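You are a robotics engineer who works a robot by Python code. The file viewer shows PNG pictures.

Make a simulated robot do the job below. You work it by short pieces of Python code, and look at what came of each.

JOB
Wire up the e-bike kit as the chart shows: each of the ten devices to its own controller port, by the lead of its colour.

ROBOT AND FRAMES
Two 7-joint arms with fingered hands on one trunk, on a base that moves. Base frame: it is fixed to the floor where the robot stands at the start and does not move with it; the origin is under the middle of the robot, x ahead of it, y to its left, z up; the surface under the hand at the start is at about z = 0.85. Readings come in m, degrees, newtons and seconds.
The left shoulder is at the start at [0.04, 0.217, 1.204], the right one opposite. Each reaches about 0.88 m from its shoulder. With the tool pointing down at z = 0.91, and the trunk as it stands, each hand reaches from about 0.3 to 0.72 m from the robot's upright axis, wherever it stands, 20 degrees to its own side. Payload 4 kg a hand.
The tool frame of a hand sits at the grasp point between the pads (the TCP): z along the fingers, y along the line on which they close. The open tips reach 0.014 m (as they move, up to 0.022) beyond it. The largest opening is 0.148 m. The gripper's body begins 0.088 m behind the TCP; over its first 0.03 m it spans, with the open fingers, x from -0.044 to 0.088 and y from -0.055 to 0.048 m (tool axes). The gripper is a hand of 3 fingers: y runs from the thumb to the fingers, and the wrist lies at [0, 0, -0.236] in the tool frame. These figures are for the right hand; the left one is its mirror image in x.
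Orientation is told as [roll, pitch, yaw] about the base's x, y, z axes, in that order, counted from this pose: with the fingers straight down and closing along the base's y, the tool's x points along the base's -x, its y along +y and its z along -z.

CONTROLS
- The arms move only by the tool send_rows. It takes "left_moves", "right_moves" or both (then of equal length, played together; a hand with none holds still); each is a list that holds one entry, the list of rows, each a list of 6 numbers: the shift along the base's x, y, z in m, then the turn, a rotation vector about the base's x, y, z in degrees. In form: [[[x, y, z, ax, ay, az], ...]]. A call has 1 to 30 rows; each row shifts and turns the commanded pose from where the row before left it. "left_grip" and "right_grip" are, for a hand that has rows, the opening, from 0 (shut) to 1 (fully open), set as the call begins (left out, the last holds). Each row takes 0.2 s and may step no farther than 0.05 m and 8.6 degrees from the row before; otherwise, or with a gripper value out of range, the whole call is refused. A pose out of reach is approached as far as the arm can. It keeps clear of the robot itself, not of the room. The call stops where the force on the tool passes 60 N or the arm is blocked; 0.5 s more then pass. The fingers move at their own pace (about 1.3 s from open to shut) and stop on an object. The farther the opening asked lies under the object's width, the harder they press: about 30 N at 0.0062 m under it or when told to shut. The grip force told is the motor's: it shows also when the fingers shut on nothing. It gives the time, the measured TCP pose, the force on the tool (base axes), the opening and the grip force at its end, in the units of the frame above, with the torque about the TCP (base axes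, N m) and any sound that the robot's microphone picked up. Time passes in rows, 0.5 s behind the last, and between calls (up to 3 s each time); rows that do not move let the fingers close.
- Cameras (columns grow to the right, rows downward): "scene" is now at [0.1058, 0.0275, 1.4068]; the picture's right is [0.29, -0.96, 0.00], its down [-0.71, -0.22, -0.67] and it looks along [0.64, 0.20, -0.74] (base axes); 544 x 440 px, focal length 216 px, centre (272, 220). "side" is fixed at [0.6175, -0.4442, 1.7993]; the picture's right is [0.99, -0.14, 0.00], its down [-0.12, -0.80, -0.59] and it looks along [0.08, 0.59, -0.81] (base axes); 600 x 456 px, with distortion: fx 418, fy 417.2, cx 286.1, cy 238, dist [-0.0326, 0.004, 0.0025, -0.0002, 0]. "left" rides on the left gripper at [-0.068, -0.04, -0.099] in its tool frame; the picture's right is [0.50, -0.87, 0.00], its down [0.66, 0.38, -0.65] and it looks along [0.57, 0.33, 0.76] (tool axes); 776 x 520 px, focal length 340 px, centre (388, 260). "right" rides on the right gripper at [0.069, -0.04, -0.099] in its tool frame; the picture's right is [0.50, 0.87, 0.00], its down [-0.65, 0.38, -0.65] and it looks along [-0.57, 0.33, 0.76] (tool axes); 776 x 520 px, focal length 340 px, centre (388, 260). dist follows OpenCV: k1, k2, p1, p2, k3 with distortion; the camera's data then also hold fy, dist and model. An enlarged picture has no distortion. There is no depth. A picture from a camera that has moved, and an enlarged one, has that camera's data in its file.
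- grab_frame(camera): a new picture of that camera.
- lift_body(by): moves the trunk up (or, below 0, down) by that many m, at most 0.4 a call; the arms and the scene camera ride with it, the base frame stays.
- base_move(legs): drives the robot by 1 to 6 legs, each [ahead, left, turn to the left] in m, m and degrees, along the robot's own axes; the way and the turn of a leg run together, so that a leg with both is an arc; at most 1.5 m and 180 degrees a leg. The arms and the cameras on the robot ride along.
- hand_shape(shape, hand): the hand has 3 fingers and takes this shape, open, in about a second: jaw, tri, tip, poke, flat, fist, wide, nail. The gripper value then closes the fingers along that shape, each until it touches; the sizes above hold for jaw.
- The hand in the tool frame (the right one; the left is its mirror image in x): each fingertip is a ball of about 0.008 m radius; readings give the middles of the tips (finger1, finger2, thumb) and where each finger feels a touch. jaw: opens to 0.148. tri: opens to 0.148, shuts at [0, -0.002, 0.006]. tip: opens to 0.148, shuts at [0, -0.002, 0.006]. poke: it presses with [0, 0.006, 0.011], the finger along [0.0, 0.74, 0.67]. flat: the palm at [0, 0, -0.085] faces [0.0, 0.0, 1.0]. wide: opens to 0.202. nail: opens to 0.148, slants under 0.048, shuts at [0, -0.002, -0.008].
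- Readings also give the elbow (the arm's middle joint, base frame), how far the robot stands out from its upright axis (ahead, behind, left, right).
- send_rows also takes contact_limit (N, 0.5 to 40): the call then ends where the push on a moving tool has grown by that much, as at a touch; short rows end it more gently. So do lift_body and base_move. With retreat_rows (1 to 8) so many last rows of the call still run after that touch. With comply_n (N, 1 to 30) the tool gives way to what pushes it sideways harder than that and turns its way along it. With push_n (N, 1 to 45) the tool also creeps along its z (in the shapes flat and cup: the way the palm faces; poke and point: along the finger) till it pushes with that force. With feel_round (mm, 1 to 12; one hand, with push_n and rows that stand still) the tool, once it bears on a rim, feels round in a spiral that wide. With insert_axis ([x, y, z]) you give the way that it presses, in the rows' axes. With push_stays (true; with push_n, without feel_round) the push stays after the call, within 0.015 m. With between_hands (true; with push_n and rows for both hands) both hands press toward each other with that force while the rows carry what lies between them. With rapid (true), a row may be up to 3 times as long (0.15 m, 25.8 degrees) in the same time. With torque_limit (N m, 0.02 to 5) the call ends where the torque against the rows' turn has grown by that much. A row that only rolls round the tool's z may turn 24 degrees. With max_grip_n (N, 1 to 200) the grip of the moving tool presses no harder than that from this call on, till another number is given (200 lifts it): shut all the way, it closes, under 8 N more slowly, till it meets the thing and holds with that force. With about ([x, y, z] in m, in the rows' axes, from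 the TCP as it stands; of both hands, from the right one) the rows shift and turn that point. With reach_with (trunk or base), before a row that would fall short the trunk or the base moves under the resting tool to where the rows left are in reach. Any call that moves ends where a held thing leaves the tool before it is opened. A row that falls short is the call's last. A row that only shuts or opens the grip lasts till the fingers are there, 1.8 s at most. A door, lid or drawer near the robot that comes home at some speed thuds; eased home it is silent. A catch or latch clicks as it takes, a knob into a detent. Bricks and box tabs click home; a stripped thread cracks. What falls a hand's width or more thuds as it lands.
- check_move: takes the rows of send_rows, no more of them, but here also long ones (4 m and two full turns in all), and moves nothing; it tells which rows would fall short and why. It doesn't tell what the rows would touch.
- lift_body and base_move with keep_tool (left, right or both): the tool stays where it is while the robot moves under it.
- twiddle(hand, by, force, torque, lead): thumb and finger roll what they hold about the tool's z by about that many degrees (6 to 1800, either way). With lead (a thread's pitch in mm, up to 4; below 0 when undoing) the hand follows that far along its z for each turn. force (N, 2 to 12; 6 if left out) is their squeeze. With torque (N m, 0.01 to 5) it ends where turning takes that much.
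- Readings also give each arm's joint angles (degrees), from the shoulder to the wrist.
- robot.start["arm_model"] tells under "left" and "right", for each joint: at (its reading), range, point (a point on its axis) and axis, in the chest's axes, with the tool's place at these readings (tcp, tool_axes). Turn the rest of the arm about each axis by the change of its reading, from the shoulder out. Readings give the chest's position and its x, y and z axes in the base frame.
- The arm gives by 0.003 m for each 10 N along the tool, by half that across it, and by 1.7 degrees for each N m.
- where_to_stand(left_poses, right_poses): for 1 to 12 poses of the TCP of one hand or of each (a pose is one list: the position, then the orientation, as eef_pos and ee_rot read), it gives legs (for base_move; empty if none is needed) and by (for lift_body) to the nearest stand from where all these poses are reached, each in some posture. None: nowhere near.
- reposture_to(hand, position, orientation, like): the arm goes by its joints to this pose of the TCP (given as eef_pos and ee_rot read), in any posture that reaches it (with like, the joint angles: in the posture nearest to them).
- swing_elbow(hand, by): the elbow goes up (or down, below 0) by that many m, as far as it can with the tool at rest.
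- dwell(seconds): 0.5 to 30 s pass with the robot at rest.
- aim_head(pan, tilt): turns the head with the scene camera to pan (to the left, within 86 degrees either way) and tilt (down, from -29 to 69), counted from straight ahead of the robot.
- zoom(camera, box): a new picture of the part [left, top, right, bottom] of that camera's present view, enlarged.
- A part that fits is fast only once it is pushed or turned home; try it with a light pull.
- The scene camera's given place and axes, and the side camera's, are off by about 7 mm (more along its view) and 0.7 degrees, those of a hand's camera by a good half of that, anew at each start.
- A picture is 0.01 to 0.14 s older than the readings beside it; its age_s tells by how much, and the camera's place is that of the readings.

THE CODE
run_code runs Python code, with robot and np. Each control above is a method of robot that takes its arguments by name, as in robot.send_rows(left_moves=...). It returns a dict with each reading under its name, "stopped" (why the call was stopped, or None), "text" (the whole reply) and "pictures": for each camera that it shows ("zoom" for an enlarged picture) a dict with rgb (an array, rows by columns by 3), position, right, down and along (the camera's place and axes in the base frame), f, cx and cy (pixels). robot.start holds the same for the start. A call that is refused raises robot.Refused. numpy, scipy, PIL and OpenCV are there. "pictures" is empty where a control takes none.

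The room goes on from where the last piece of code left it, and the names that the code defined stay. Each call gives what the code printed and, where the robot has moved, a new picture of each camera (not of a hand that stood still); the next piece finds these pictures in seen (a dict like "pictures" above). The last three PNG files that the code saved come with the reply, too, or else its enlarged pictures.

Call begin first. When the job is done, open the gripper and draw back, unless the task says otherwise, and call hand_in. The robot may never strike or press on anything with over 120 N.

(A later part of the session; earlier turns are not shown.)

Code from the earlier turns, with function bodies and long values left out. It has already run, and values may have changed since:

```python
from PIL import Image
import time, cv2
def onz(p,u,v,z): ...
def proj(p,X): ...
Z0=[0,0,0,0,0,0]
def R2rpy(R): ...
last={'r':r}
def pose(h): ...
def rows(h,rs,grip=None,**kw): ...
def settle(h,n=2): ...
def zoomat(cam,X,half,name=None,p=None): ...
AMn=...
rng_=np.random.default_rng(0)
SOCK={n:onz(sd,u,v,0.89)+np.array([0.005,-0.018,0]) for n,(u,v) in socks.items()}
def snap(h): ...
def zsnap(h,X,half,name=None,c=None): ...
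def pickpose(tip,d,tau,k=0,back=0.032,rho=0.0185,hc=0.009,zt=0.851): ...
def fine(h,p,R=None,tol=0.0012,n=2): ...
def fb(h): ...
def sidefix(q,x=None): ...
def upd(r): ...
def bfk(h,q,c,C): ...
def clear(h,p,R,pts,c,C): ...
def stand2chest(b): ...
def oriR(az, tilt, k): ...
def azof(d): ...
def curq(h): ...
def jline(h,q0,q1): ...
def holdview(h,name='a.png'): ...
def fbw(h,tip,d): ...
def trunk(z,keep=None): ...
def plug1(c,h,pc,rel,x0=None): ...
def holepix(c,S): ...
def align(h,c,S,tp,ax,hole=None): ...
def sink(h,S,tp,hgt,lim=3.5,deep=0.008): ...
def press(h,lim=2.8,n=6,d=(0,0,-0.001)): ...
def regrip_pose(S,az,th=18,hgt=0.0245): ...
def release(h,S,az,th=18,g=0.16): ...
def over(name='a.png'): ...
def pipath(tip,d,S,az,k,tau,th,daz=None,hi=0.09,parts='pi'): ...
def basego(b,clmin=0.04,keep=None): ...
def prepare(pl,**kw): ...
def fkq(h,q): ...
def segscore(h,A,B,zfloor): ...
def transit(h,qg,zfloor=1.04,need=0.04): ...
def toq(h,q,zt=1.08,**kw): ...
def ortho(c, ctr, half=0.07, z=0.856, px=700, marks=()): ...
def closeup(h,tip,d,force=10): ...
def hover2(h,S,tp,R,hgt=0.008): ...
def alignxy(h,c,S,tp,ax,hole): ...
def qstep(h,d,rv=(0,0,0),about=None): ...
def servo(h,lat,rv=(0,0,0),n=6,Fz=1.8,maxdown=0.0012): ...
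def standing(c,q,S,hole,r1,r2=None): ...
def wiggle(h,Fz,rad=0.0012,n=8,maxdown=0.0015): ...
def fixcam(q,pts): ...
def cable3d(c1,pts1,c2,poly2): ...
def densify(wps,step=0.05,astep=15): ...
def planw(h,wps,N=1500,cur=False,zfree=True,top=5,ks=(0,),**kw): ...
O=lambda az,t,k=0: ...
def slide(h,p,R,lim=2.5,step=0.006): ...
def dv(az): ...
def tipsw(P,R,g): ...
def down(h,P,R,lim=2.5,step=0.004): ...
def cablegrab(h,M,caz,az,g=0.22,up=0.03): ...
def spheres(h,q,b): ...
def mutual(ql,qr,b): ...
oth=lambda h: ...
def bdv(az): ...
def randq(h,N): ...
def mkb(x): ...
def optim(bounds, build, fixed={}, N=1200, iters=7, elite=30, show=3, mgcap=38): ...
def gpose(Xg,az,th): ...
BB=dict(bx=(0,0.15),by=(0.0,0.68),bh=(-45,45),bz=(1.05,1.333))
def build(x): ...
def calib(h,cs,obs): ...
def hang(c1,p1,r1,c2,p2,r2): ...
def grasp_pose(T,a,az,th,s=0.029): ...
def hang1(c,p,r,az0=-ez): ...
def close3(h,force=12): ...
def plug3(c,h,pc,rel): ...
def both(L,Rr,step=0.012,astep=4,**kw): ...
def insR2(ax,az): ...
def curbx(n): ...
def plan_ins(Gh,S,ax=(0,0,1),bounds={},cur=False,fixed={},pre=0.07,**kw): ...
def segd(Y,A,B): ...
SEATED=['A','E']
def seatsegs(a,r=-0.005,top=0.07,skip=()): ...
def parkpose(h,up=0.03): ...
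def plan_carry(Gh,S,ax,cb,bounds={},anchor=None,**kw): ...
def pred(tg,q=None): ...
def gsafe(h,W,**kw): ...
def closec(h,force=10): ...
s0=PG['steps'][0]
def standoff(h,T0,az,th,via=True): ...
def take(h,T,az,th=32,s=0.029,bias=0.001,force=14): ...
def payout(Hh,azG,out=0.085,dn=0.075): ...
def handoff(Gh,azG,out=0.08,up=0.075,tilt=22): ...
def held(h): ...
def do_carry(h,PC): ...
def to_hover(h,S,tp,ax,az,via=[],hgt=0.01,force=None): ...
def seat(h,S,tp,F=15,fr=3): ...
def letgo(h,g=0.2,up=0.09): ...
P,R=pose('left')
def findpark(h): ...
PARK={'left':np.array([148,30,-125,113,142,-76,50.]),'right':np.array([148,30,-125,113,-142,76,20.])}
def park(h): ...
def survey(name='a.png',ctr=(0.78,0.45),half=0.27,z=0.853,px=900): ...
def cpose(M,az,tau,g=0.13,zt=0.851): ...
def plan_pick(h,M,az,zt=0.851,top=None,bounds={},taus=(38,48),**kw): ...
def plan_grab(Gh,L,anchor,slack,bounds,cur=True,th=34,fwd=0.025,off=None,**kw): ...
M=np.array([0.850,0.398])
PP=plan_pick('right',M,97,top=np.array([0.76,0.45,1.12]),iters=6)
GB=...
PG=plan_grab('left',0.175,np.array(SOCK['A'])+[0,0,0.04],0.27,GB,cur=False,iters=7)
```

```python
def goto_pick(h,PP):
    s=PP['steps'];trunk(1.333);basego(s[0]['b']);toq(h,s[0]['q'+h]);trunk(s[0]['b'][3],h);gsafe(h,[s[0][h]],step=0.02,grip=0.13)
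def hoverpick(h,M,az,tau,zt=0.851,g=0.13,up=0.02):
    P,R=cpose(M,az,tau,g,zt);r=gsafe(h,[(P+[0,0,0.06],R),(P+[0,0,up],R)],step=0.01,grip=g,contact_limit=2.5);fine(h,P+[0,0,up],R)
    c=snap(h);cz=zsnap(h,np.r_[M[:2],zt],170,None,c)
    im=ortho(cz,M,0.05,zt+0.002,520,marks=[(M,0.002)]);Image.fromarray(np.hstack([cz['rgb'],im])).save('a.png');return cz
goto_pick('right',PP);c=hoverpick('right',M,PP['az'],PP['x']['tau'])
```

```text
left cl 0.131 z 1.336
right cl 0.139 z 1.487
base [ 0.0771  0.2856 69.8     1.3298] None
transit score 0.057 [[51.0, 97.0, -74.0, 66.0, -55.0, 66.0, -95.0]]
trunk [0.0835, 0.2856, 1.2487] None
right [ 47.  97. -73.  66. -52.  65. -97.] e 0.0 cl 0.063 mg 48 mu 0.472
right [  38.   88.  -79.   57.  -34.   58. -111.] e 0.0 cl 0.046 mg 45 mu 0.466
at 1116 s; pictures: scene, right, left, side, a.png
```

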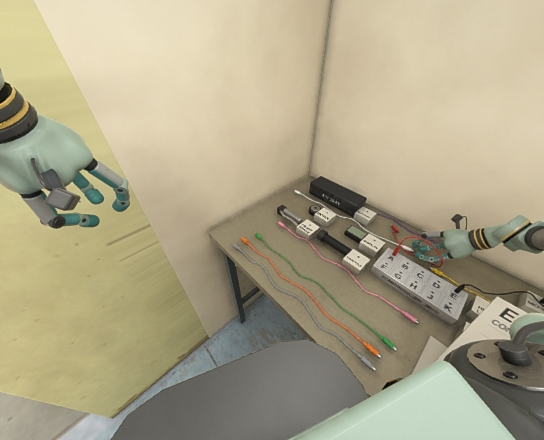

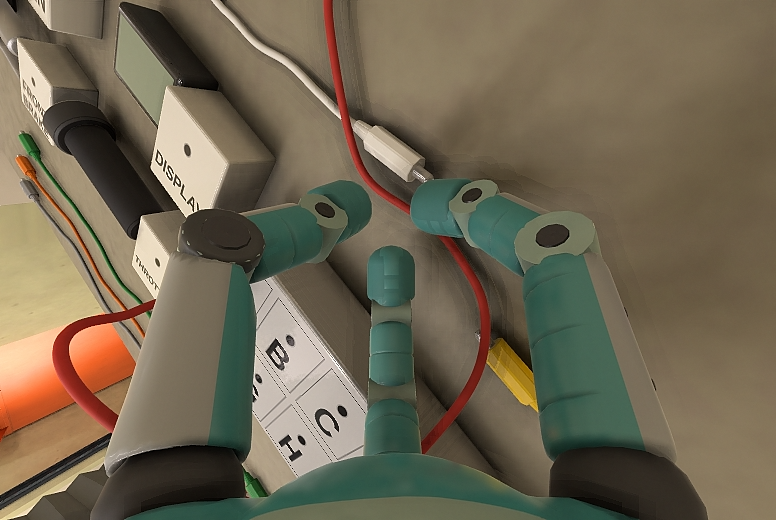

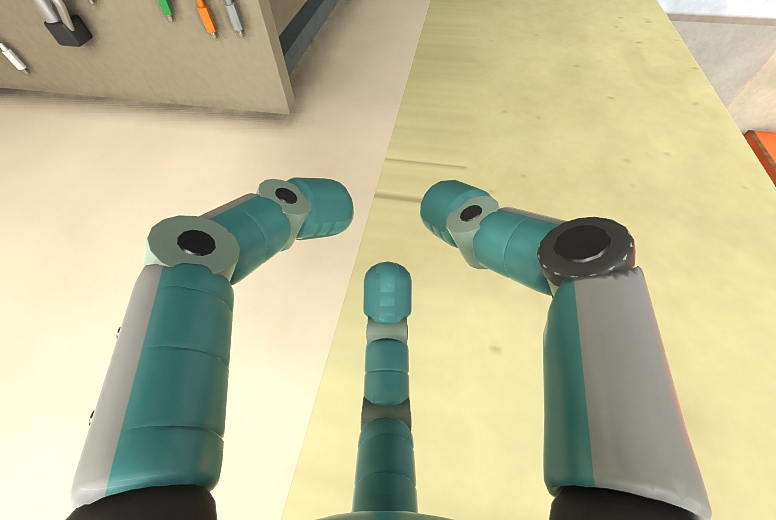

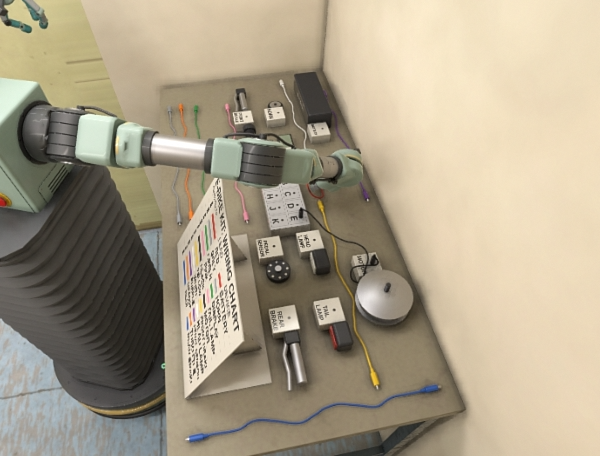

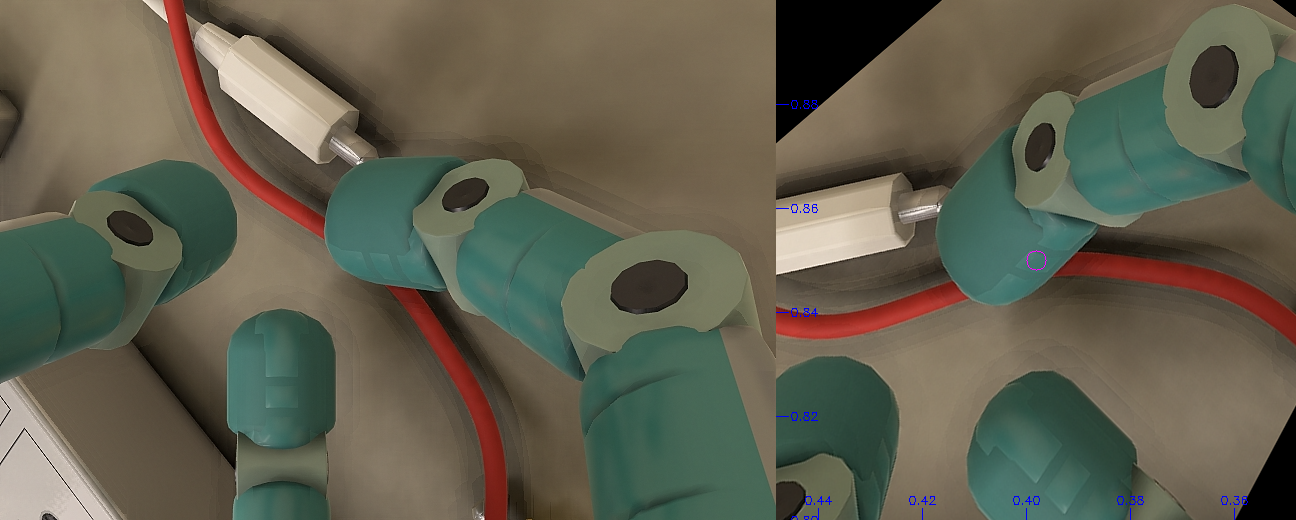

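```python
def pinch(h,M,az,tau,zt=0.851,g=0.13,force=9):
    P,R=cpose(M,az,tau,g,zt)
    r=gsafe(h,[(P+[0,0,0.014],R)],step=0.01,grip=g,contact_limit=2.5)
    if r['stopped']: raise Exception('touched early')
    fine(h,P+[0,0,0.014],R,tol=0.001)
    r=upd(robot.send_rows(**{h+'_moves':[[[0,0,-0.002,0,0,0]]*11]},contact_limit=3));settle(h,1)
    print('landed',(pose(h)[0]-P).round(4));fbw(h,np.r_[M[:2],zt],dv(az))
    for g_ in [0.08,0.04,0]: rows(h,[Z0]*3,grip=g_,max_grip_n=force)
    rows(h,[Z0]*2,grip=0);fbw(h,np.r_[M[:2],zt],dv(az))
    rows(h,[[0,0,0.003,0,0,0]]*4+[[0,0,0.007,0,0,0]]*6+[Z0]*2);fb(h)
M=np.array([0.848,0.398]);pinch('right',M,PP['az'],PP['x']['tau']);holdview('right','a.png')
gsafe('right',[(np.array([0.84,0.41,1.06]),O(97,-40))],step=0.01,contact_limit=2.5);fb('right')
```

```text
right [  38.   87.  -79.   57.  -33.   57. -112.] e 0.0 cl 0.045 mg 45 mu 0.465
landed [-0.0017 -0.0006 -0.0014]
  gap 0.0197 gf 0.1 Fz 2.1 tips [[-13.7, 0.6, 7.7], [16.4, 1.2, 8.5], [2.1, -20.4, 24.7]] touch [[-10.0, -2.9, -1.0], [13.4, -2.8, -0.8], None]
  gap 0.0001 gf 8.6 Fz -0.1 tips [[-2.8, -4.3, 9.1], [6.6, -4.8, 8.9], [2.3, -11.4, 14.5]] touch []
  gap 0.0001 gf 9.3 F [-0.3, 0.5, 0.3] tips [[0.0056, 0.0032, 0.0077], [-0.0056, 0.004, 0.0068], [0.0005, -0.0059, 0.0064]] touch None
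right [ 44. 101. -61.  71. -58.  70. -91.] e 0.0 cl 0.068 mg 46 mu 0.471
  gap 0.0001 gf 9.4 F [0.9, -0.4, -0.1] tips [[0.0056, 0.0032, 0.0077], [-0.0056, 0.004, 0.0068], [0.0001, -0.0071, 0.0079]] touch None
at 1135 s; pictures: scene, right, side, a.png
```

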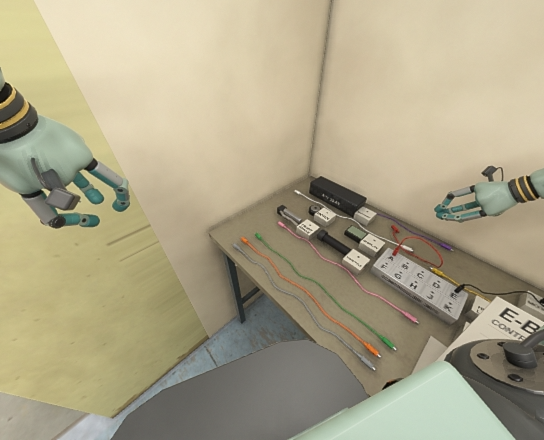

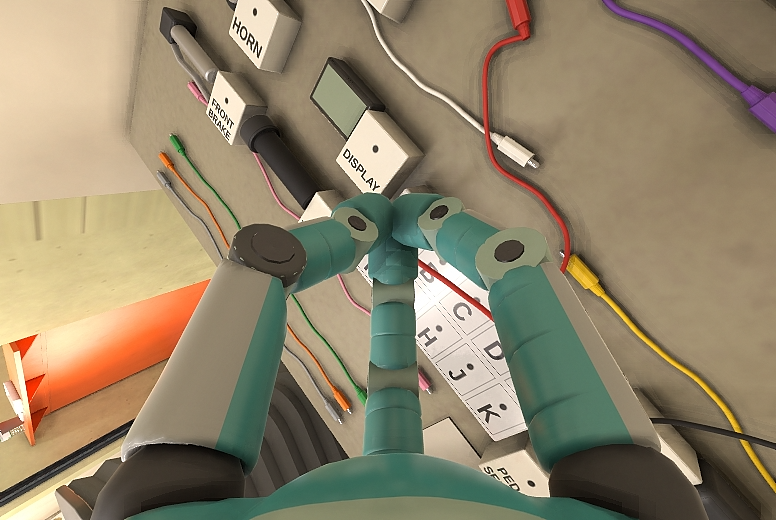

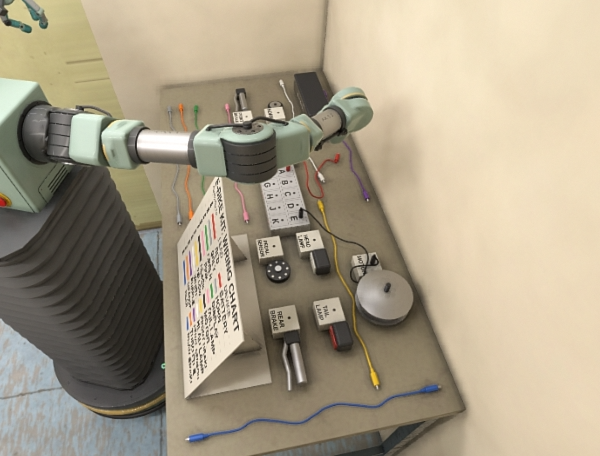

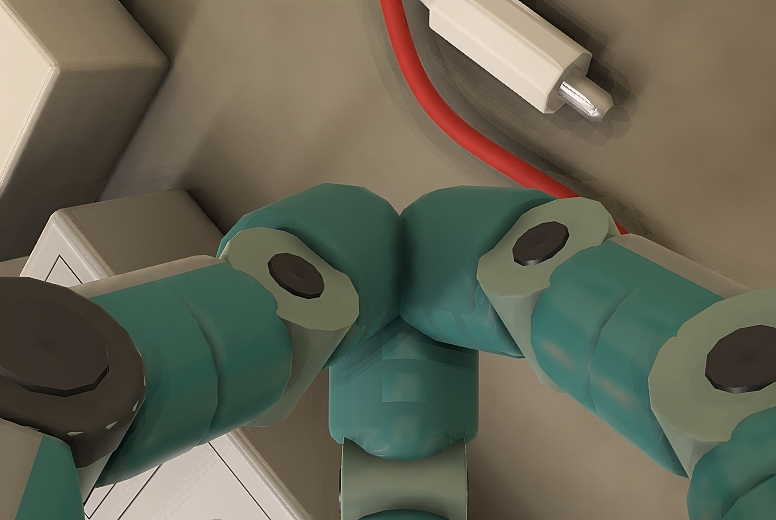

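```python
def pinch(h,M,az,tau,zt=0.851,g=0.13,force=9,lift=True):
    P,R=cpose(M,az,tau,g,zt);M3=np.r_[M[:2],zt]
    r=gsafe(h,([(P+[0,0,0.06],R)] if pose(h)[0][2]>P[2]+0.07 else [])+[(P+[0,0,0.014],R)],step=0.01,grip=g,contact_limit=2.5)
    if r['stopped']: raise Exception('touched early')
    fine(h,P+[0,0,0.014],R,tol=0.001)
    upd(robot.send_rows(**{h+'_moves':[[[0,0,-0.002,0,0,0]]*11]},contact_limit=2.5));settle(h,1);print('landed',(pose(h)[0]-P).round(4))
    rows(h,[Z0]*3,grip=0.05,max_grip_n=force)
    upd(robot.send_rows(**{h+'_moves':[[[0,0,-0.001,0,0,0]]*6]},contact_limit=3));settle(h,1);fbw(h,M3,dv(az))
    rows(h,[[0,0,-0.0005,0,0,0]]*3+[Z0]*3,grip=0,max_grip_n=force);rows(h,[Z0]*2,grip=0);fbw(h,M3,dv(az))
    if lift: rows(h,[[0,0,0.003,0,0,0]]*5+[[0,0,0.007,0,0,0]]*6+[Z0]*2);fb(h)
pinch('right',M,97,45);holdview('right','a.png');
```

```text
right [  36.   86.  -83.   53.  -19.   61. -125.] e 0.0 cl 0.038 mg 41 mu 0.465
landed [-0.0006 -0.     -0.001 ]
  gap 0.0072 gf 0.0 Fz 2.9 tips [[-9.6, -0.3, 7.7], [10.4, -1.1, 7.9], [1.1, -13.6, 20.4]] touch [[-6.4, -5.2, -1.2], [6.6, -5.7, -1.0], None]
  gap 0.0 gf 9.6 Fz 4.6 tips [[-5.1, -3.6, 8.3], [6.8, -3.4, 8.9], [1.1, -10.9, 14.0]] touch []
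  gap 0.0 gf 8.6 F [0.3, 0.6, 0.1] tips [[0.0048, 0.0041, 0.0083], [-0.0058, 0.0038, 0.0078], [-0.0006, -0.0061, 0.0085]] touch None
at 1158 s; pictures: scene, right, side, a.png
```

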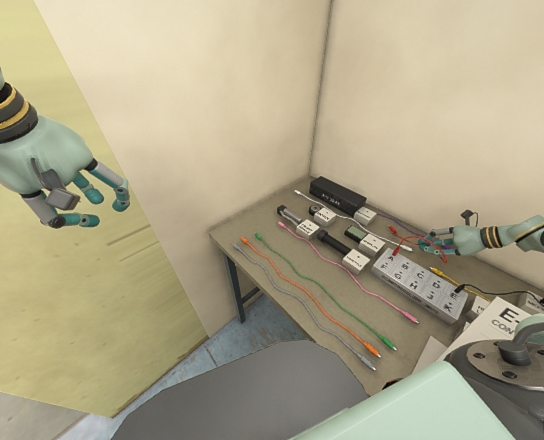

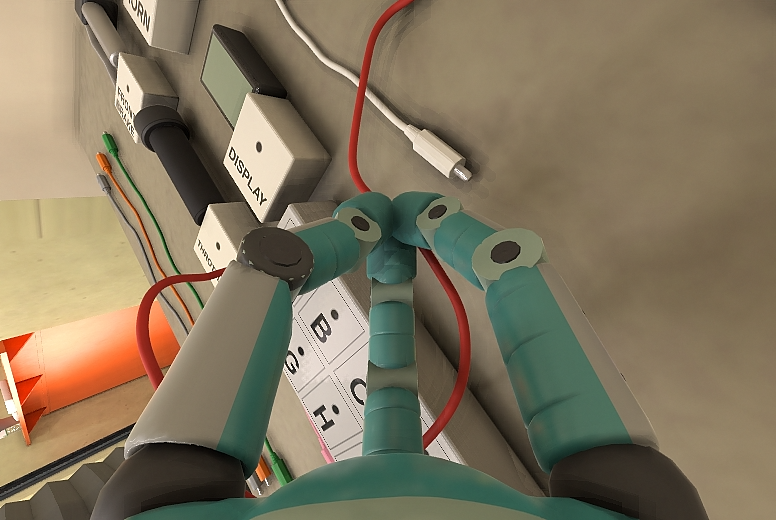

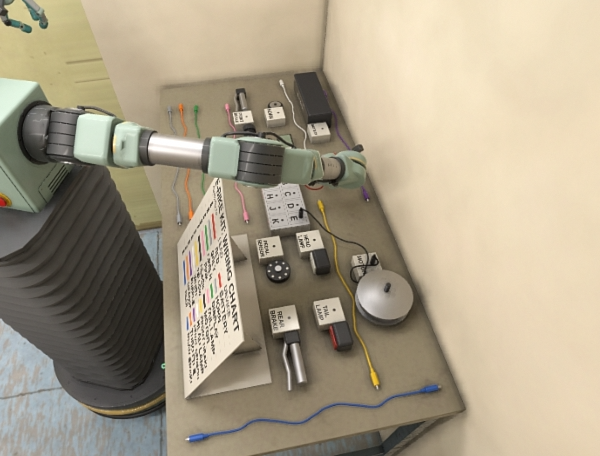

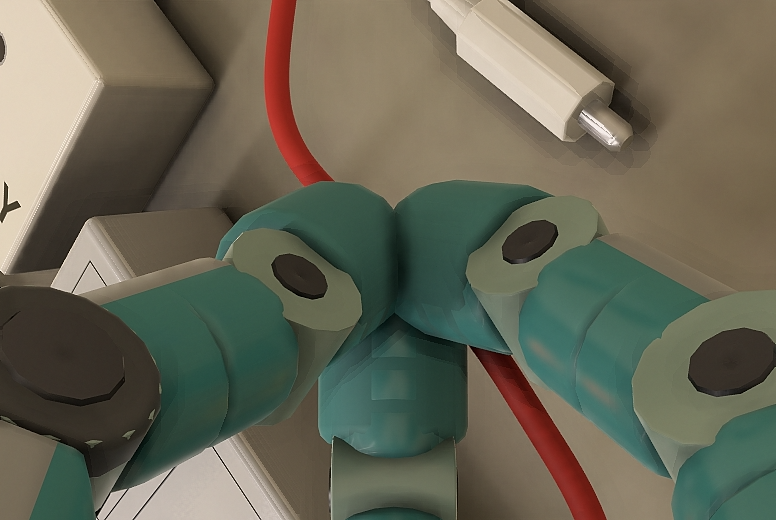

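```python
rows('right',[Z0]*2,grip=0,max_grip_n=14)
gsafe('right',[(np.array([0.86,0.44,1.05]),O(97,-45)),(np.array([0.84,0.45,1.12]),O(95,-47)),(np.array([0.74,0.48,1.16]),O(93,-50))],step=0.01,contact_limit=2.5);fb('right')
s0=PG['steps'][0];trunk(s0['b'][3],'right');basego(s0['b'],keep='right');print(curq('right'))
gsafe('right',[s0['right']],step=0.01,contact_limit=2.5);upd(robot.aim_head(pan=5,tilt=38));upd(robot.dwell(seconds=1))
P,R=pose('right');z=zoomat('scene',P+[0,0,-0.09],60,'a.png')
```

```text
right [ 50. 111. -55. 101. -58.  51. -58.] e 0.0 cl 0.05 mg 36 mu 0.469
  gap 0.0 gf 14.4 F [-1.3, 0.1, 0.5] tips [[0.0044, 0.0045, 0.0061], [-0.0043, 0.0043, 0.0074], [-0.0005, -0.0064, 0.0072]] touch None
trunk [0.0842, 0.2857, 1.2932] None
left cl 0.081 z 1.295
Traceback (most recent call last):
  File "code170", line 3, in <module>
    s0=PG['steps'][0];trunk(s0['b'][3],'right');basego(s0['b'],keep='right');print(curq('right'))
                                                ~~~~~~^^^^^^^^^^^^^^^^^^^^^^
  File "code75", line 18, in basego
    if qclear(h,np.tile(curq(h),(len(B),1)),B)[0].min()<clmin: raise Exception('legs not clear for '+h)
                                                               ^^^^^^^^^^^^^^^^^^^^^^^^^^^^^^^^^^^^^^^^
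Exception: legs not clear for left
at 1177 s; pictures: scene, right, left, side
```

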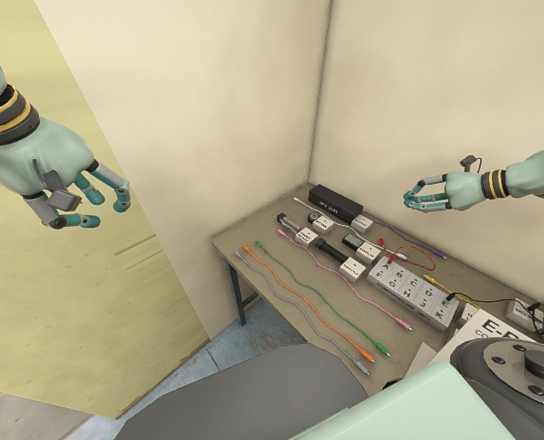

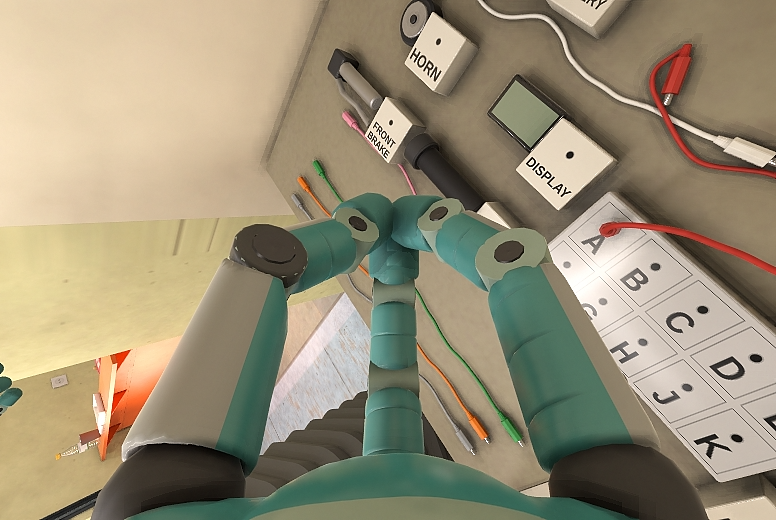

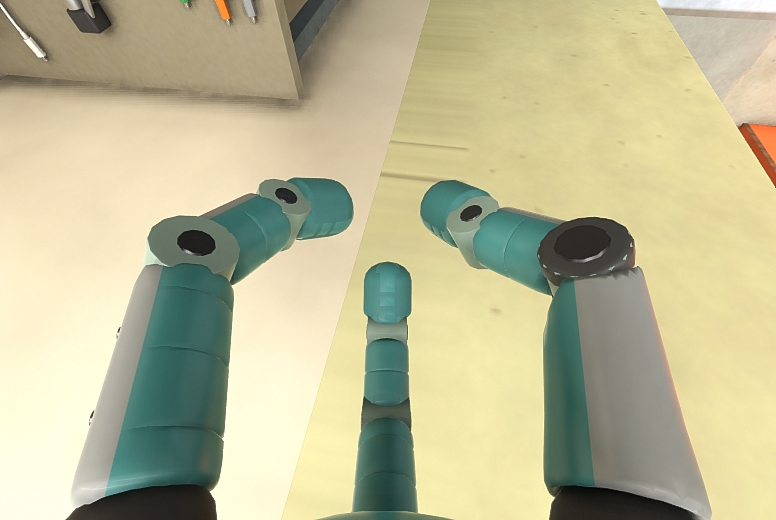

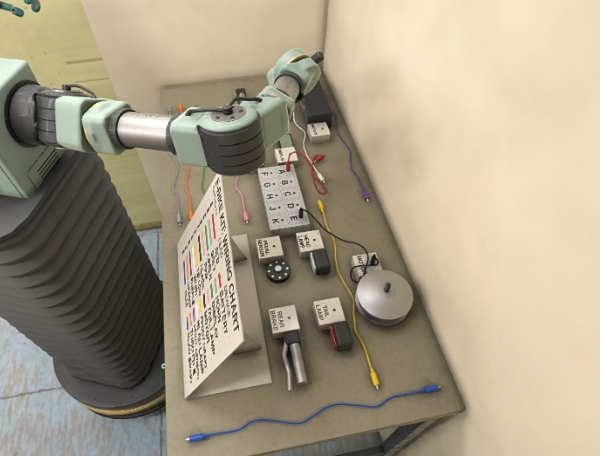

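```python
trunk(1.25,'right');gsafe('right',[(np.array([0.86,0.40,1.08]),O(97,-40)),(np.array([0.87,0.38,0.99]),O(97,-40))],step=0.015,grip=0.8)
c=snap('right');z=zoomat('scene',np.array([0.85,0.44,0.88]),40,'b.png')
Image.fromarray(ortho(c,(0.85,0.44),0.14,0.853,700)).save('a.png')
```

```text
trunk [0.0845, 0.2849, 1.2509] None
right [  45.   95.  -73.   56.  -48.   71. -107.] e 0.0 cl 0.043 mg 39 mu 0.47
at 1185 s; pictures: scene, right, left, side, b.png, a.png
```

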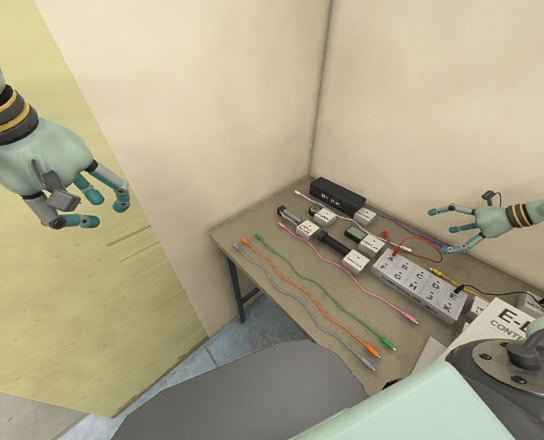

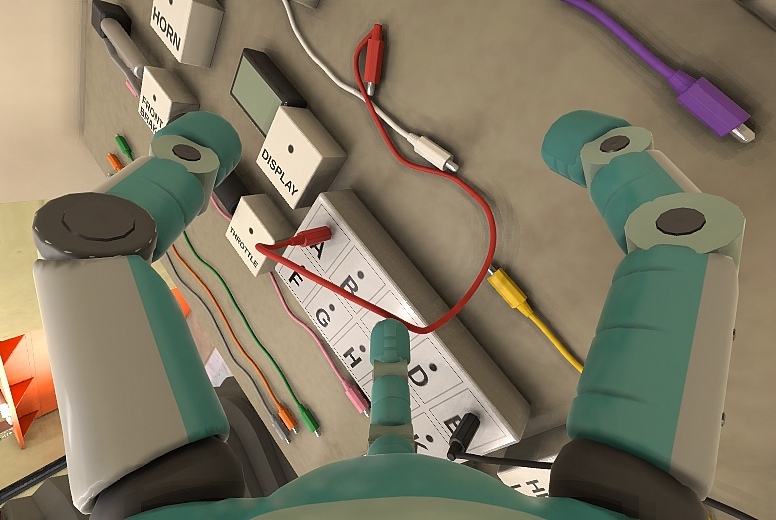

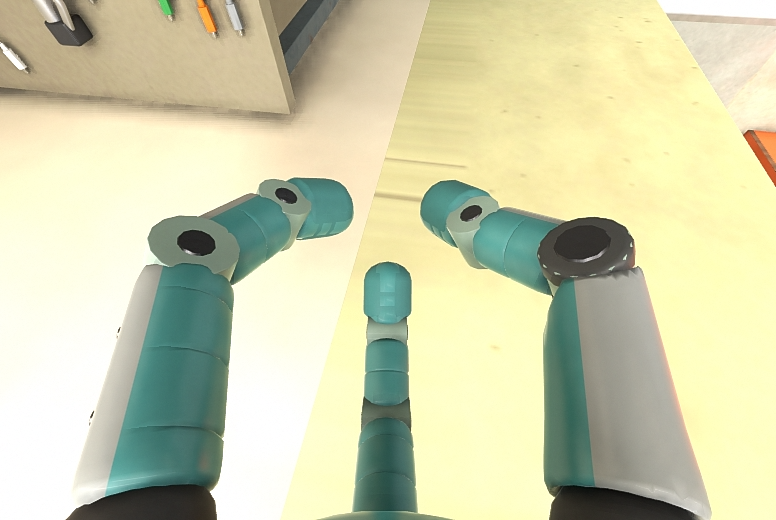

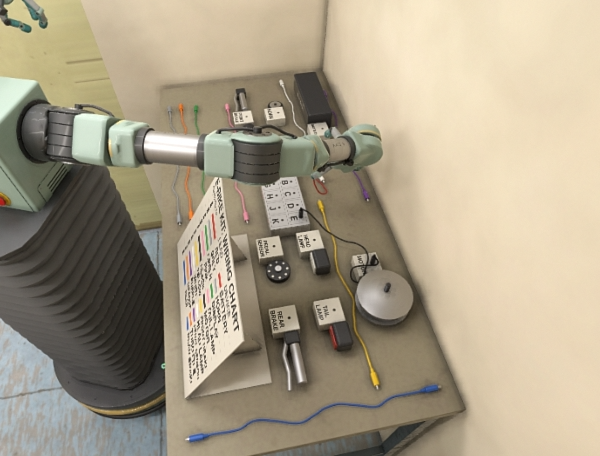

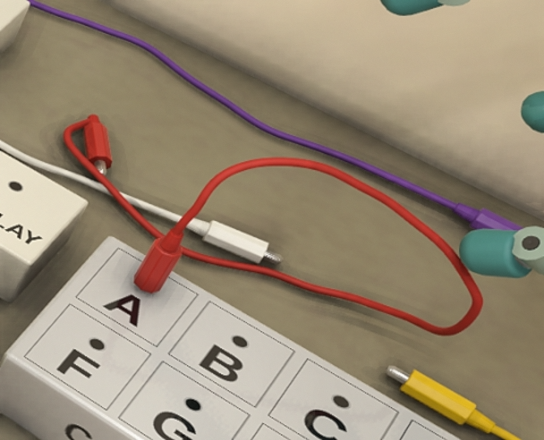

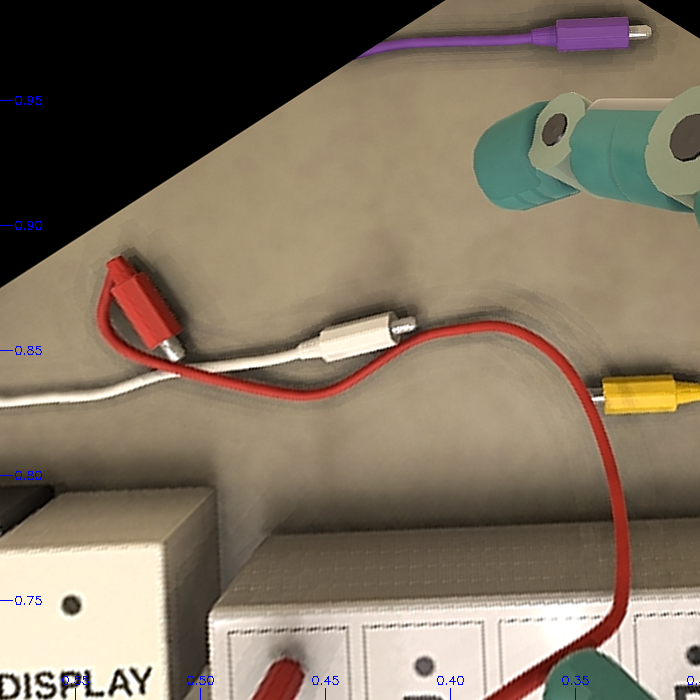

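```python
zf=fixcam(z,[('B',239,342),('C',341,402),('F',96,343),('G',193,405)])
X=cable3d(c,[(405,163),(440,173),(465,187),(485,207),(493,235),(487,270),(460,305)],zf,[(185,250),(230,263),(280,275),(330,291),(380,307),(420,326),(448,333),(470,322),(480,298),(470,268),(440,232),(400,203)])
print(onz(c,325,336,0.891) if 0 else '',proj(c,SOCK['B']),proj(c,SOCK['display']))
```

```text
fixcam [-0.0021 -0.0018  0.0017 -0.0066 -0.0051 -0.012 ] 0.6
(405, 163) [0.834  0.4474 0.8559] [0.0001, 0.0001]
(440, 173) [0.8499 0.4212 0.8542] [0.0001, 0.0001]
(465, 187) [0.8582 0.3997 0.8563] [0.0001, 0.0001]
(485, 207) [0.8616 0.3788 0.8609] [0.0, 0.0]
(493, 235) [0.8567 0.3599 0.8702] [0.0001, 0.0001]
(487, 270) [0.8442 0.3442 0.8848] [0.0, 0.0]
(460, 305) [0.8274 0.3376 0.9102] [0.0, 0.0]
 [358.6791 273.5511] [288.8391 146.8711]
at 1185 s; pictures: none, as the robot has not moved
```

```python
def pinch(h,M,az,tau,zt=0.851,g=0.13,force=8,lift=True,pre=3):
    P,R=cpose(M,az,tau,g,zt);M3=np.r_[M[:2],zt]
    r=gsafe(h,([(P+[0,0,0.06],R)] if pose(h)[0][2]>P[2]+0.07 else [])+[(P+[0,0,0.018],R)],step=0.01,grip=g,contact_limit=2.5)
    if r['stopped']: raise Exception('touched early')
    fine(h,P+[0,0,0.018],R,tol=0.001)
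    upd(robot.send_rows(**{h+'_moves':[[[0,0,-0.002,0,0,0]]*13]},contact_limit=pre));settle(h,1);print('landed',(pose(h)[0]-P).round(4));fbw(h,M3,dv(az))
    for g_ in [0.08,0.04,0]: rows(h,[Z0]*3,grip=g_,max_grip_n=force)
    rows(h,[Z0]*2,grip=0);fbw(h,M3,dv(az))
    if lift: rows(h,[[0,0,0.003,0,0,0]]*5+[[0,0,0.007,0,0,0]]*6+[Z0]*2);fb(h)
rows('right',[Z0]*5,grip=0.15)
M=np.array([0.8615,0.383]);pinch('right',M,80,43,g=0.15);holdview('right','a.png');
```

```text
right [  41.   93.  -90.   68.   -6.   37. -110.] e 0.0 cl 0.053 mg 49 mu 0.47
landed [-0.0004 -0.0004 -0.0027]
  gap 0.0208 gf 0.0 Fz 2.3 tips [[-14.8, -0.2, 7.0], [16.2, -0.0, 6.6], [0.8, -19.6, 27.2]] touch [[-13.2, -2.9, -1.8], [13.0, -2.8, -2.2], None]
  gap 0.0 gf 7.8 Fz 2.5 tips [[-4.8, -5.1, 11.4], [6.7, -5.3, 12.7], [0.8, -11.6, 18.1]] touch []
  gap 0.0 gf 7.8 F [-0.3, 0.3, 0.3] tips [[0.0045, 0.0037, 0.0087], [-0.0063, 0.0023, 0.0081], [-0.0004, -0.006, 0.0085]] touch None
at 1206 s; pictures: scene, right, side, a.png
```

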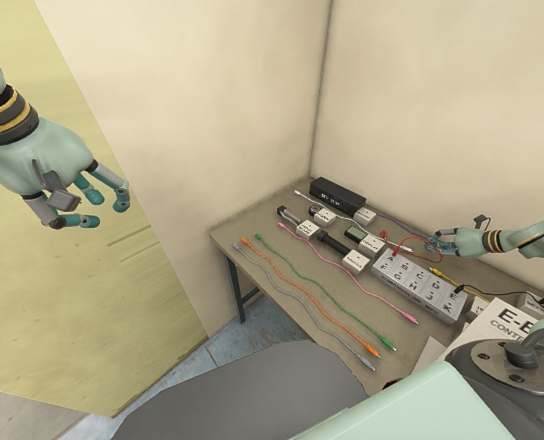

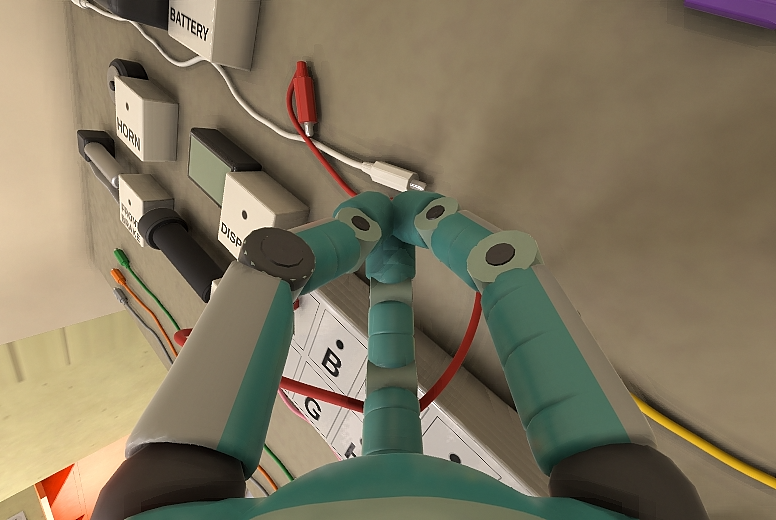

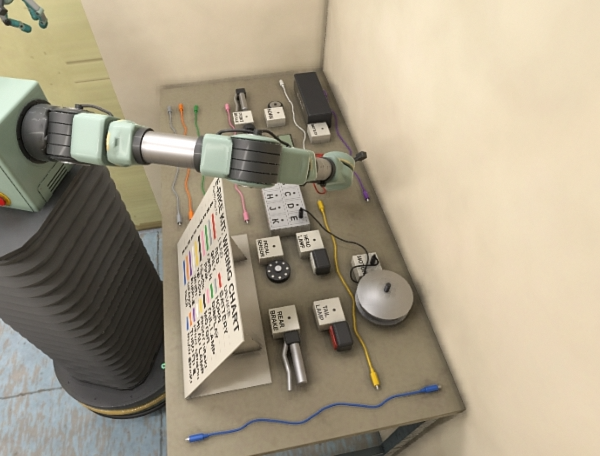

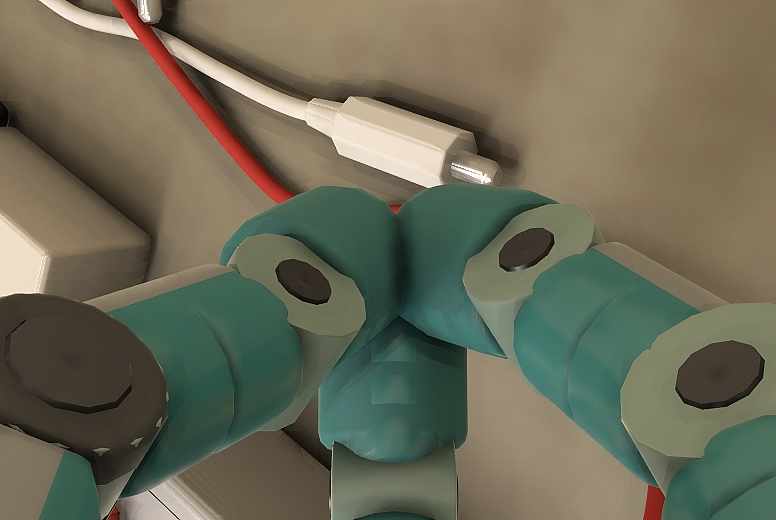

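```python
HUE=dict(red=(0,9,120,50),orange=(13,5,150,130),yellow=(23,5,150,120),green=(68,14,110,50),blue=(110,12,110,40),purple=(138,10,90,40),pink=(172,8,50,150))
def cmask(img,col,dil=1):
    hsv=cv2.cvtColor(img,cv2.COLOR_RGB2HSV).astype(int);h0,dh,s0,v0=HUE[col]
    m=((np.abs((hsv[...,0]-h0+90)%180-90)<=dh)&(hsv[...,1]>=s0)&(hsv[...,2]>=v0)).astype(np.uint8)
    return cv2.dilate(m,np.ones((2*dil+1,2*dil+1),np.uint8)) if dil else m
def bproj(c,X):
    D=X-c['position'];w=D@c['along'];return np.c_[c['cx']+c['f']*(D@c['right'])/w,c['cy']+c.get('fy',c['f'])*(D@c['down'])/w],w
def carve(vs,col,lo,hi,st=0.0015,dil=2):
    g=np.stack(np.meshgrid(*[np.arange(a,b,st) for a,b in zip(lo,hi)],indexing='ij'),-1).reshape(-1,3)
    for c in vs:
        m=cmask(c['rgb'],col,dil);uv,w=bproj(c,g);u=uv[:,0].astype(int);v=uv[:,1].astype(int);ok=(w>0)&(u>=0)&(v>=0)&(u<m.shape[1])&(v<m.shape[0])
        keep=np.zeros(len(g),bool);keep[ok]=m[v[ok],u[ok]]>0;g=g[keep]
    return g
def chain(g,start,stp=0.012):
    out=[];p=np.array(start,float);left=np.ones(len(g),bool);L=0
    while left.any():
        d_=np.linalg.norm(g-p,axis=1);d_[~left]=9;j=d_.argmin()
        if d_[j]>0.04: break
        m=left&(np.linalg.norm(g-g[j],axis=1)<stp*0.7);pn=g[m].mean(0);left&=np.linalg.norm(g-pn,axis=1)>stp*0.7;left&=~m
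        L+=np.linalg.norm(pn-p) if out else 0;p=pn;out.append(np.r_[p,L])
    return np.array(out)
gsafe('right',[(np.array([0.87,0.38,0.99]),O(97,-40))],step=0.015,grip=0.8);c1=snap('right')
gsafe('right',[(np.array([0.88,0.36,1.0]),O(80,-20))],step=0.015);c2=snap('right')
z=zoomat('scene',np.array([0.85,0.44,0.88]),40,'b.png');zf=dict(z,**{k:zf[k] for k in ['position','right','down','along']})
g=carve([c1,c2],'red',(0.79,0.30,0.851),(0.92,0.58,0.94),dil=1);print(len(g));print(chain(g,(0.885,0.533,0.857)).round(3))
```

```text
right [  41.   95.  -70.   56.  -47.   71. -108.] e 0.0 cl 0.043 mg 44 mu 0.469
right [ 34.  98. -52.  68. -83.  72. -65.] e 0.0 cl 0.037 mg 49 mu 0.469
48880
[[0.882 0.533 0.858 0.   ]
 [0.872 0.537 0.857 0.011]
 [0.862 0.535 0.856 0.021]
 [0.857 0.526 0.857 0.031]
 [0.847 0.528 0.856 0.041]
 [0.842 0.518 0.855 0.052]
 [0.843 0.509 0.861 0.063]
 [0.84  0.498 0.862 0.074]
 [0.837 0.488 0.86  0.085]
 [0.841 0.485 0.869 0.096]
 [0.838 0.474 0.868 0.108]
 [0.833 0.466 0.863 0.119]
 [0.836 0.458 0.87  0.13 ]
 [0.837 0.448 0.869 0.141]
 [0.842 0.443 0.877 0.152]
 [0.844 0.434 0.871 0.163]
 [0.85  0.425 0.868 0.174]
 [0.855 0.415 0.867 0.185]
 [0.859 0.413 0.877 0.196]
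 [0.856 0.421 0.885 0.207]
 [0.854 0.427 0.894 0.218]
 [0.855 0.428 0.904 0.229]
 [0.853 0.439 0.905 0.24 ]
 [0.855 0.45  0.908 0.251]
 [0.86  0.446 0.917 0.263]
 [0.863 0.44  0.926 0.273]
 [0.864 0.43  0.93  0.284]
 [0.868 0.421 0.935 0.295]
 [0.873 0.41  0.935 0.307]
 [0.874 0.406 0.925 0.318]
 [0.867 0.414 0.92  0.33 ]
 [0.862 0.423 0.921 0.34 ]
 [0.859 0.427 0.914 0.349]
 [0.857 0.436 0.916 0.359]
 [0.866 0.453 0.925 0.379]
 [0.865 0.462 0.919 0.39 ]
 [0.871 0.47  0.924 0.401]
 [0.878 0.471 0.933 0.412]
 [0.887 0.476 0.931 0.423]
 [0.893 0.481 0.925 0.433]
 [0.9   0.482 0.928 0.441]
 [0.897 0.475 0.936 0.453]
 [0.89  0.466 0.938 0.464]
 [0.879 0.462 0.938 0.476]
 [0.873 0.453 0.935 0.487]
 [0.871 0.461 0.93  0.497]
 [0.883 0.469 0.926 0.512]
 [0.881 0.478 0.92  0.524]
 [0.885 0.486 0.913 0.535]
 [0.885 0.492 0.918 0.543]
 [0.893 0.493 0.912 0.554]
 [0.897 0.488 0.918 0.563]
 [0.883 0.486 0.927 0.58 ]
 [0.874 0.487 0.919 0.592]
 [0.87  0.479 0.92  0.601]
 [0.869 0.483 0.91  0.612]
 [0.875 0.488 0.903 0.623]
 [0.871 0.494 0.895 0.634]
 [0.875 0.503 0.898 0.644]
 [0.876 0.506 0.888 0.655]
 [0.866 0.509 0.886 0.666]
 [0.858 0.503 0.885 0.676]
 [0.854 0.509 0.877 0.686]
 [0.864 0.509 0.873 0.697]
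 [0.868 0.518 0.876 0.708]
 [0.872 0.517 0.867 0.718]
 [0.878 0.525 0.866 0.728]
 [0.886 0.526 0.87  0.738]
 [0.885 0.52  0.879 0.749]
 [0.883 0.511 0.882 0.758]
 [0.886 0.504 0.891 0.77 ]
 [0.886 0.511 0.894 0.778]
 [0.887 0.502 0.902 0.79 ]
 [0.895 0.502 0.9   0.798]
 [0.887 0.493 0.903 0.81 ]
 [0.881 0.495 0.894 0.822]
 [0.871 0.498 0.885 0.835]
 [0.865 0.5   0.877 0.845]
 [0.874 0.507 0.877 0.857]
 [0.879 0.517 0.875 0.868]
 [0.874 0.526 0.877 0.878]
 [0.865 0.529 0.871 0.889]
 [0.865 0.528 0.863 0.898]
 [0.871 0.523 0.856 0.908]
 [0.873 0.53  0.851 0.917]
 [0.88  0.542 0.852 0.931]
 [0.867 0.545 0.852 0.944]
 [0.855 0.544 0.853 0.956]
 [0.85  0.537 0.854 0.965]
 [0.841 0.532 0.851 0.976]
 [0.849 0.521 0.865 0.995]
 [0.85  0.512 0.87  1.005]
 [0.848 0.501 0.873 1.017]
 [0.848 0.491 0.878 1.028]
 [0.854 0.494 0.886 1.038]
 [0.856 0.486 0.893 1.049]
 [0.851 0.476 0.889 1.06 ]
 [0.85  0.466 0.891 1.071]
 [0.85  0.456 0.896 1.082]
 [0.856 0.463 0.904 1.094]
 [0.856 0.473 0.9   1.104]
 [0.861 0.479 0.906 1.114]
 [0.863 0.47  0.912 1.125]
 [0.86  0.458 0.912 1.138]
 [0.848 0.446 0.897 1.16 ]
 [0.844 0.448 0.887 1.171]
 [0.842 0.457 0.882 1.182]
 [0.842 0.467 0.877 1.193]
 [0.845 0.474 0.882 1.202]
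 [0.846 0.482 0.878 1.211]
 [0.85  0.485 0.885 1.22 ]
 [0.861 0.497 0.895 1.24 ]
 [0.866 0.493 0.904 1.251]
 [0.875 0.497 0.91  1.262]
 [0.884 0.5   0.91  1.271]
 [0.866 0.505 0.899 1.293]
 [0.874 0.514 0.894 1.306]
 [0.874 0.518 0.885 1.315]
 [0.863 0.518 0.885 1.327]
 [0.857 0.521 0.874 1.339]
 [0.861 0.516 0.864 1.351]
 [0.859 0.516 0.854 1.361]
 [0.863 0.524 0.851 1.371]
 [0.851 0.521 0.851 1.383]
 [0.858 0.508 0.863 1.401]
 [0.866 0.51  0.864 1.41 ]
 [0.854 0.531 0.866 1.434]
 [0.862 0.54  0.862 1.447]
 [0.873 0.534 0.867 1.46 ]
 [0.88  0.525 0.857 1.476]
 [0.891 0.513 0.887 1.51 ]]
at 1211 s; pictures: scene, right, side, b.png
```

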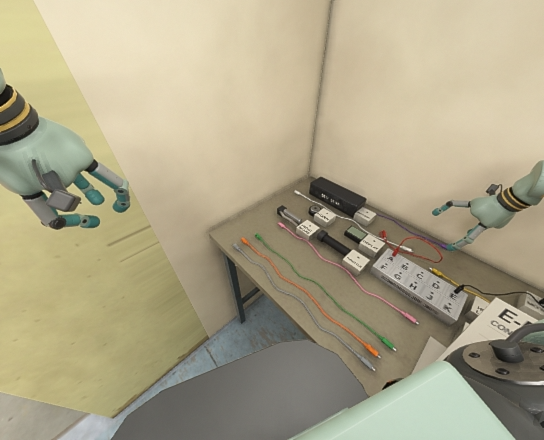

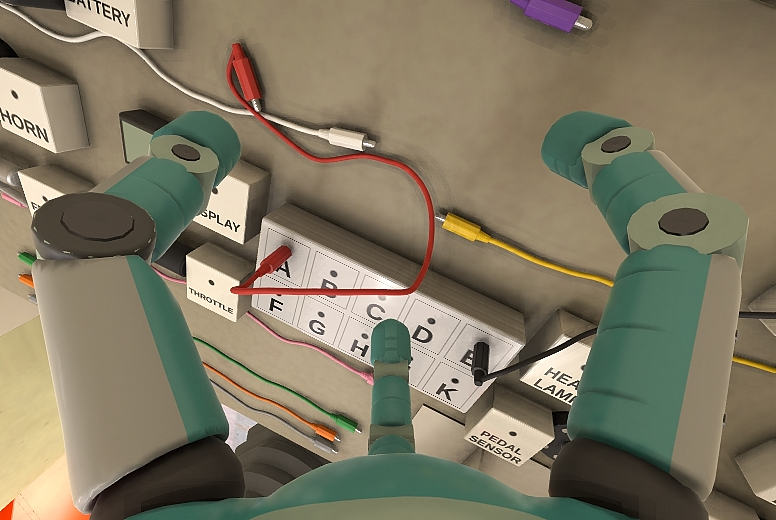

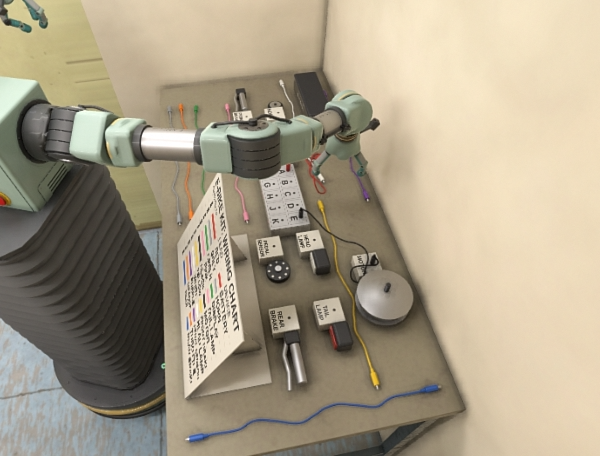

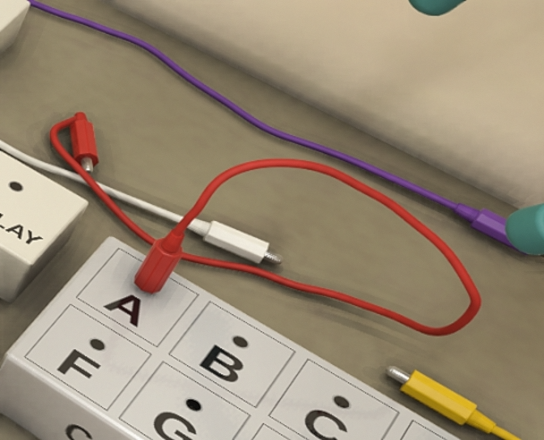

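```python
g=carve([c2,zf],'red',(0.83,0.33,0.855),(0.88,0.40,0.895),dil=0);ch=chain(g,(0.86,0.40,0.857));print(ch[:7].round(3))
j=np.argmin(np.abs(ch[:7,2]-0.868));M=ch[j,:3];caz=azof(ch[max(j-1,0),:3]-ch[j+1,:3]);print(M,caz)
h='right';R=O(caz-30,-8);Pc=M-R[:,2]*0.006+dv(caz+90)*-0.002+[0,0,-0.003];print(tipsw(Pc,R,0.2))
gsafe(h,[(Pc+[0,0,0.09],R),(Pc+[0,0,0.03],R)],step=0.012,grip=0.2,contact_limit=2.5);fine(h,Pc+[0,0,0.03],R);down(h,Pc,R)
closec(h);holdview(h,'a.png')
r=gsafe(h,[(Pc+[0,0.01,0.05],R),(np.array([0.85,0.44,1.05]),R)],step=0.008,contact_limit=2.5);fb(h)
```

```text
[[0.857 0.394 0.857 0.   ]
 [0.859 0.383 0.861 0.012]
 [0.857 0.372 0.866 0.024]
 [0.853 0.362 0.872 0.037]
 [0.846 0.353 0.879 0.05 ]
 [0.838 0.347 0.887 0.062]
 [0.833 0.343 0.894 0.072]]
[0.8569 0.3716 0.8656] 74.69291110969841
[[0.8369 0.3772 0.861 ]
 [0.8647 0.3491 0.861 ]
 [0.8748 0.387  0.8657]]
right [  25.   87.  -46.   72. -107.   73.  -12.] e 0.0 cl 0.044 mg 50 mu 0.464
  gap 0.0055 gf 9.8 F [0.0, 0.4, -1.1] tips [[0.0063, 0.0039, 0.0049], [-0.0087, 0.0041, 0.0038], [0.0, -0.0081, 0.005]] touch None
right [  66.   82.  -55.   73. -136.  113.  -23.] e 0.0 cl 0.049 mg 28 mu 0.454
  gap 0.0054 gf 10.1 F [0.3, 1.0, -0.1] tips [[0.0063, 0.0039, 0.0049], [-0.0087, 0.0041, 0.0038], [-0.0002, -0.0071, 0.0051]] touch None
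at 1233 s; pictures: scene, right, side, a.png
```

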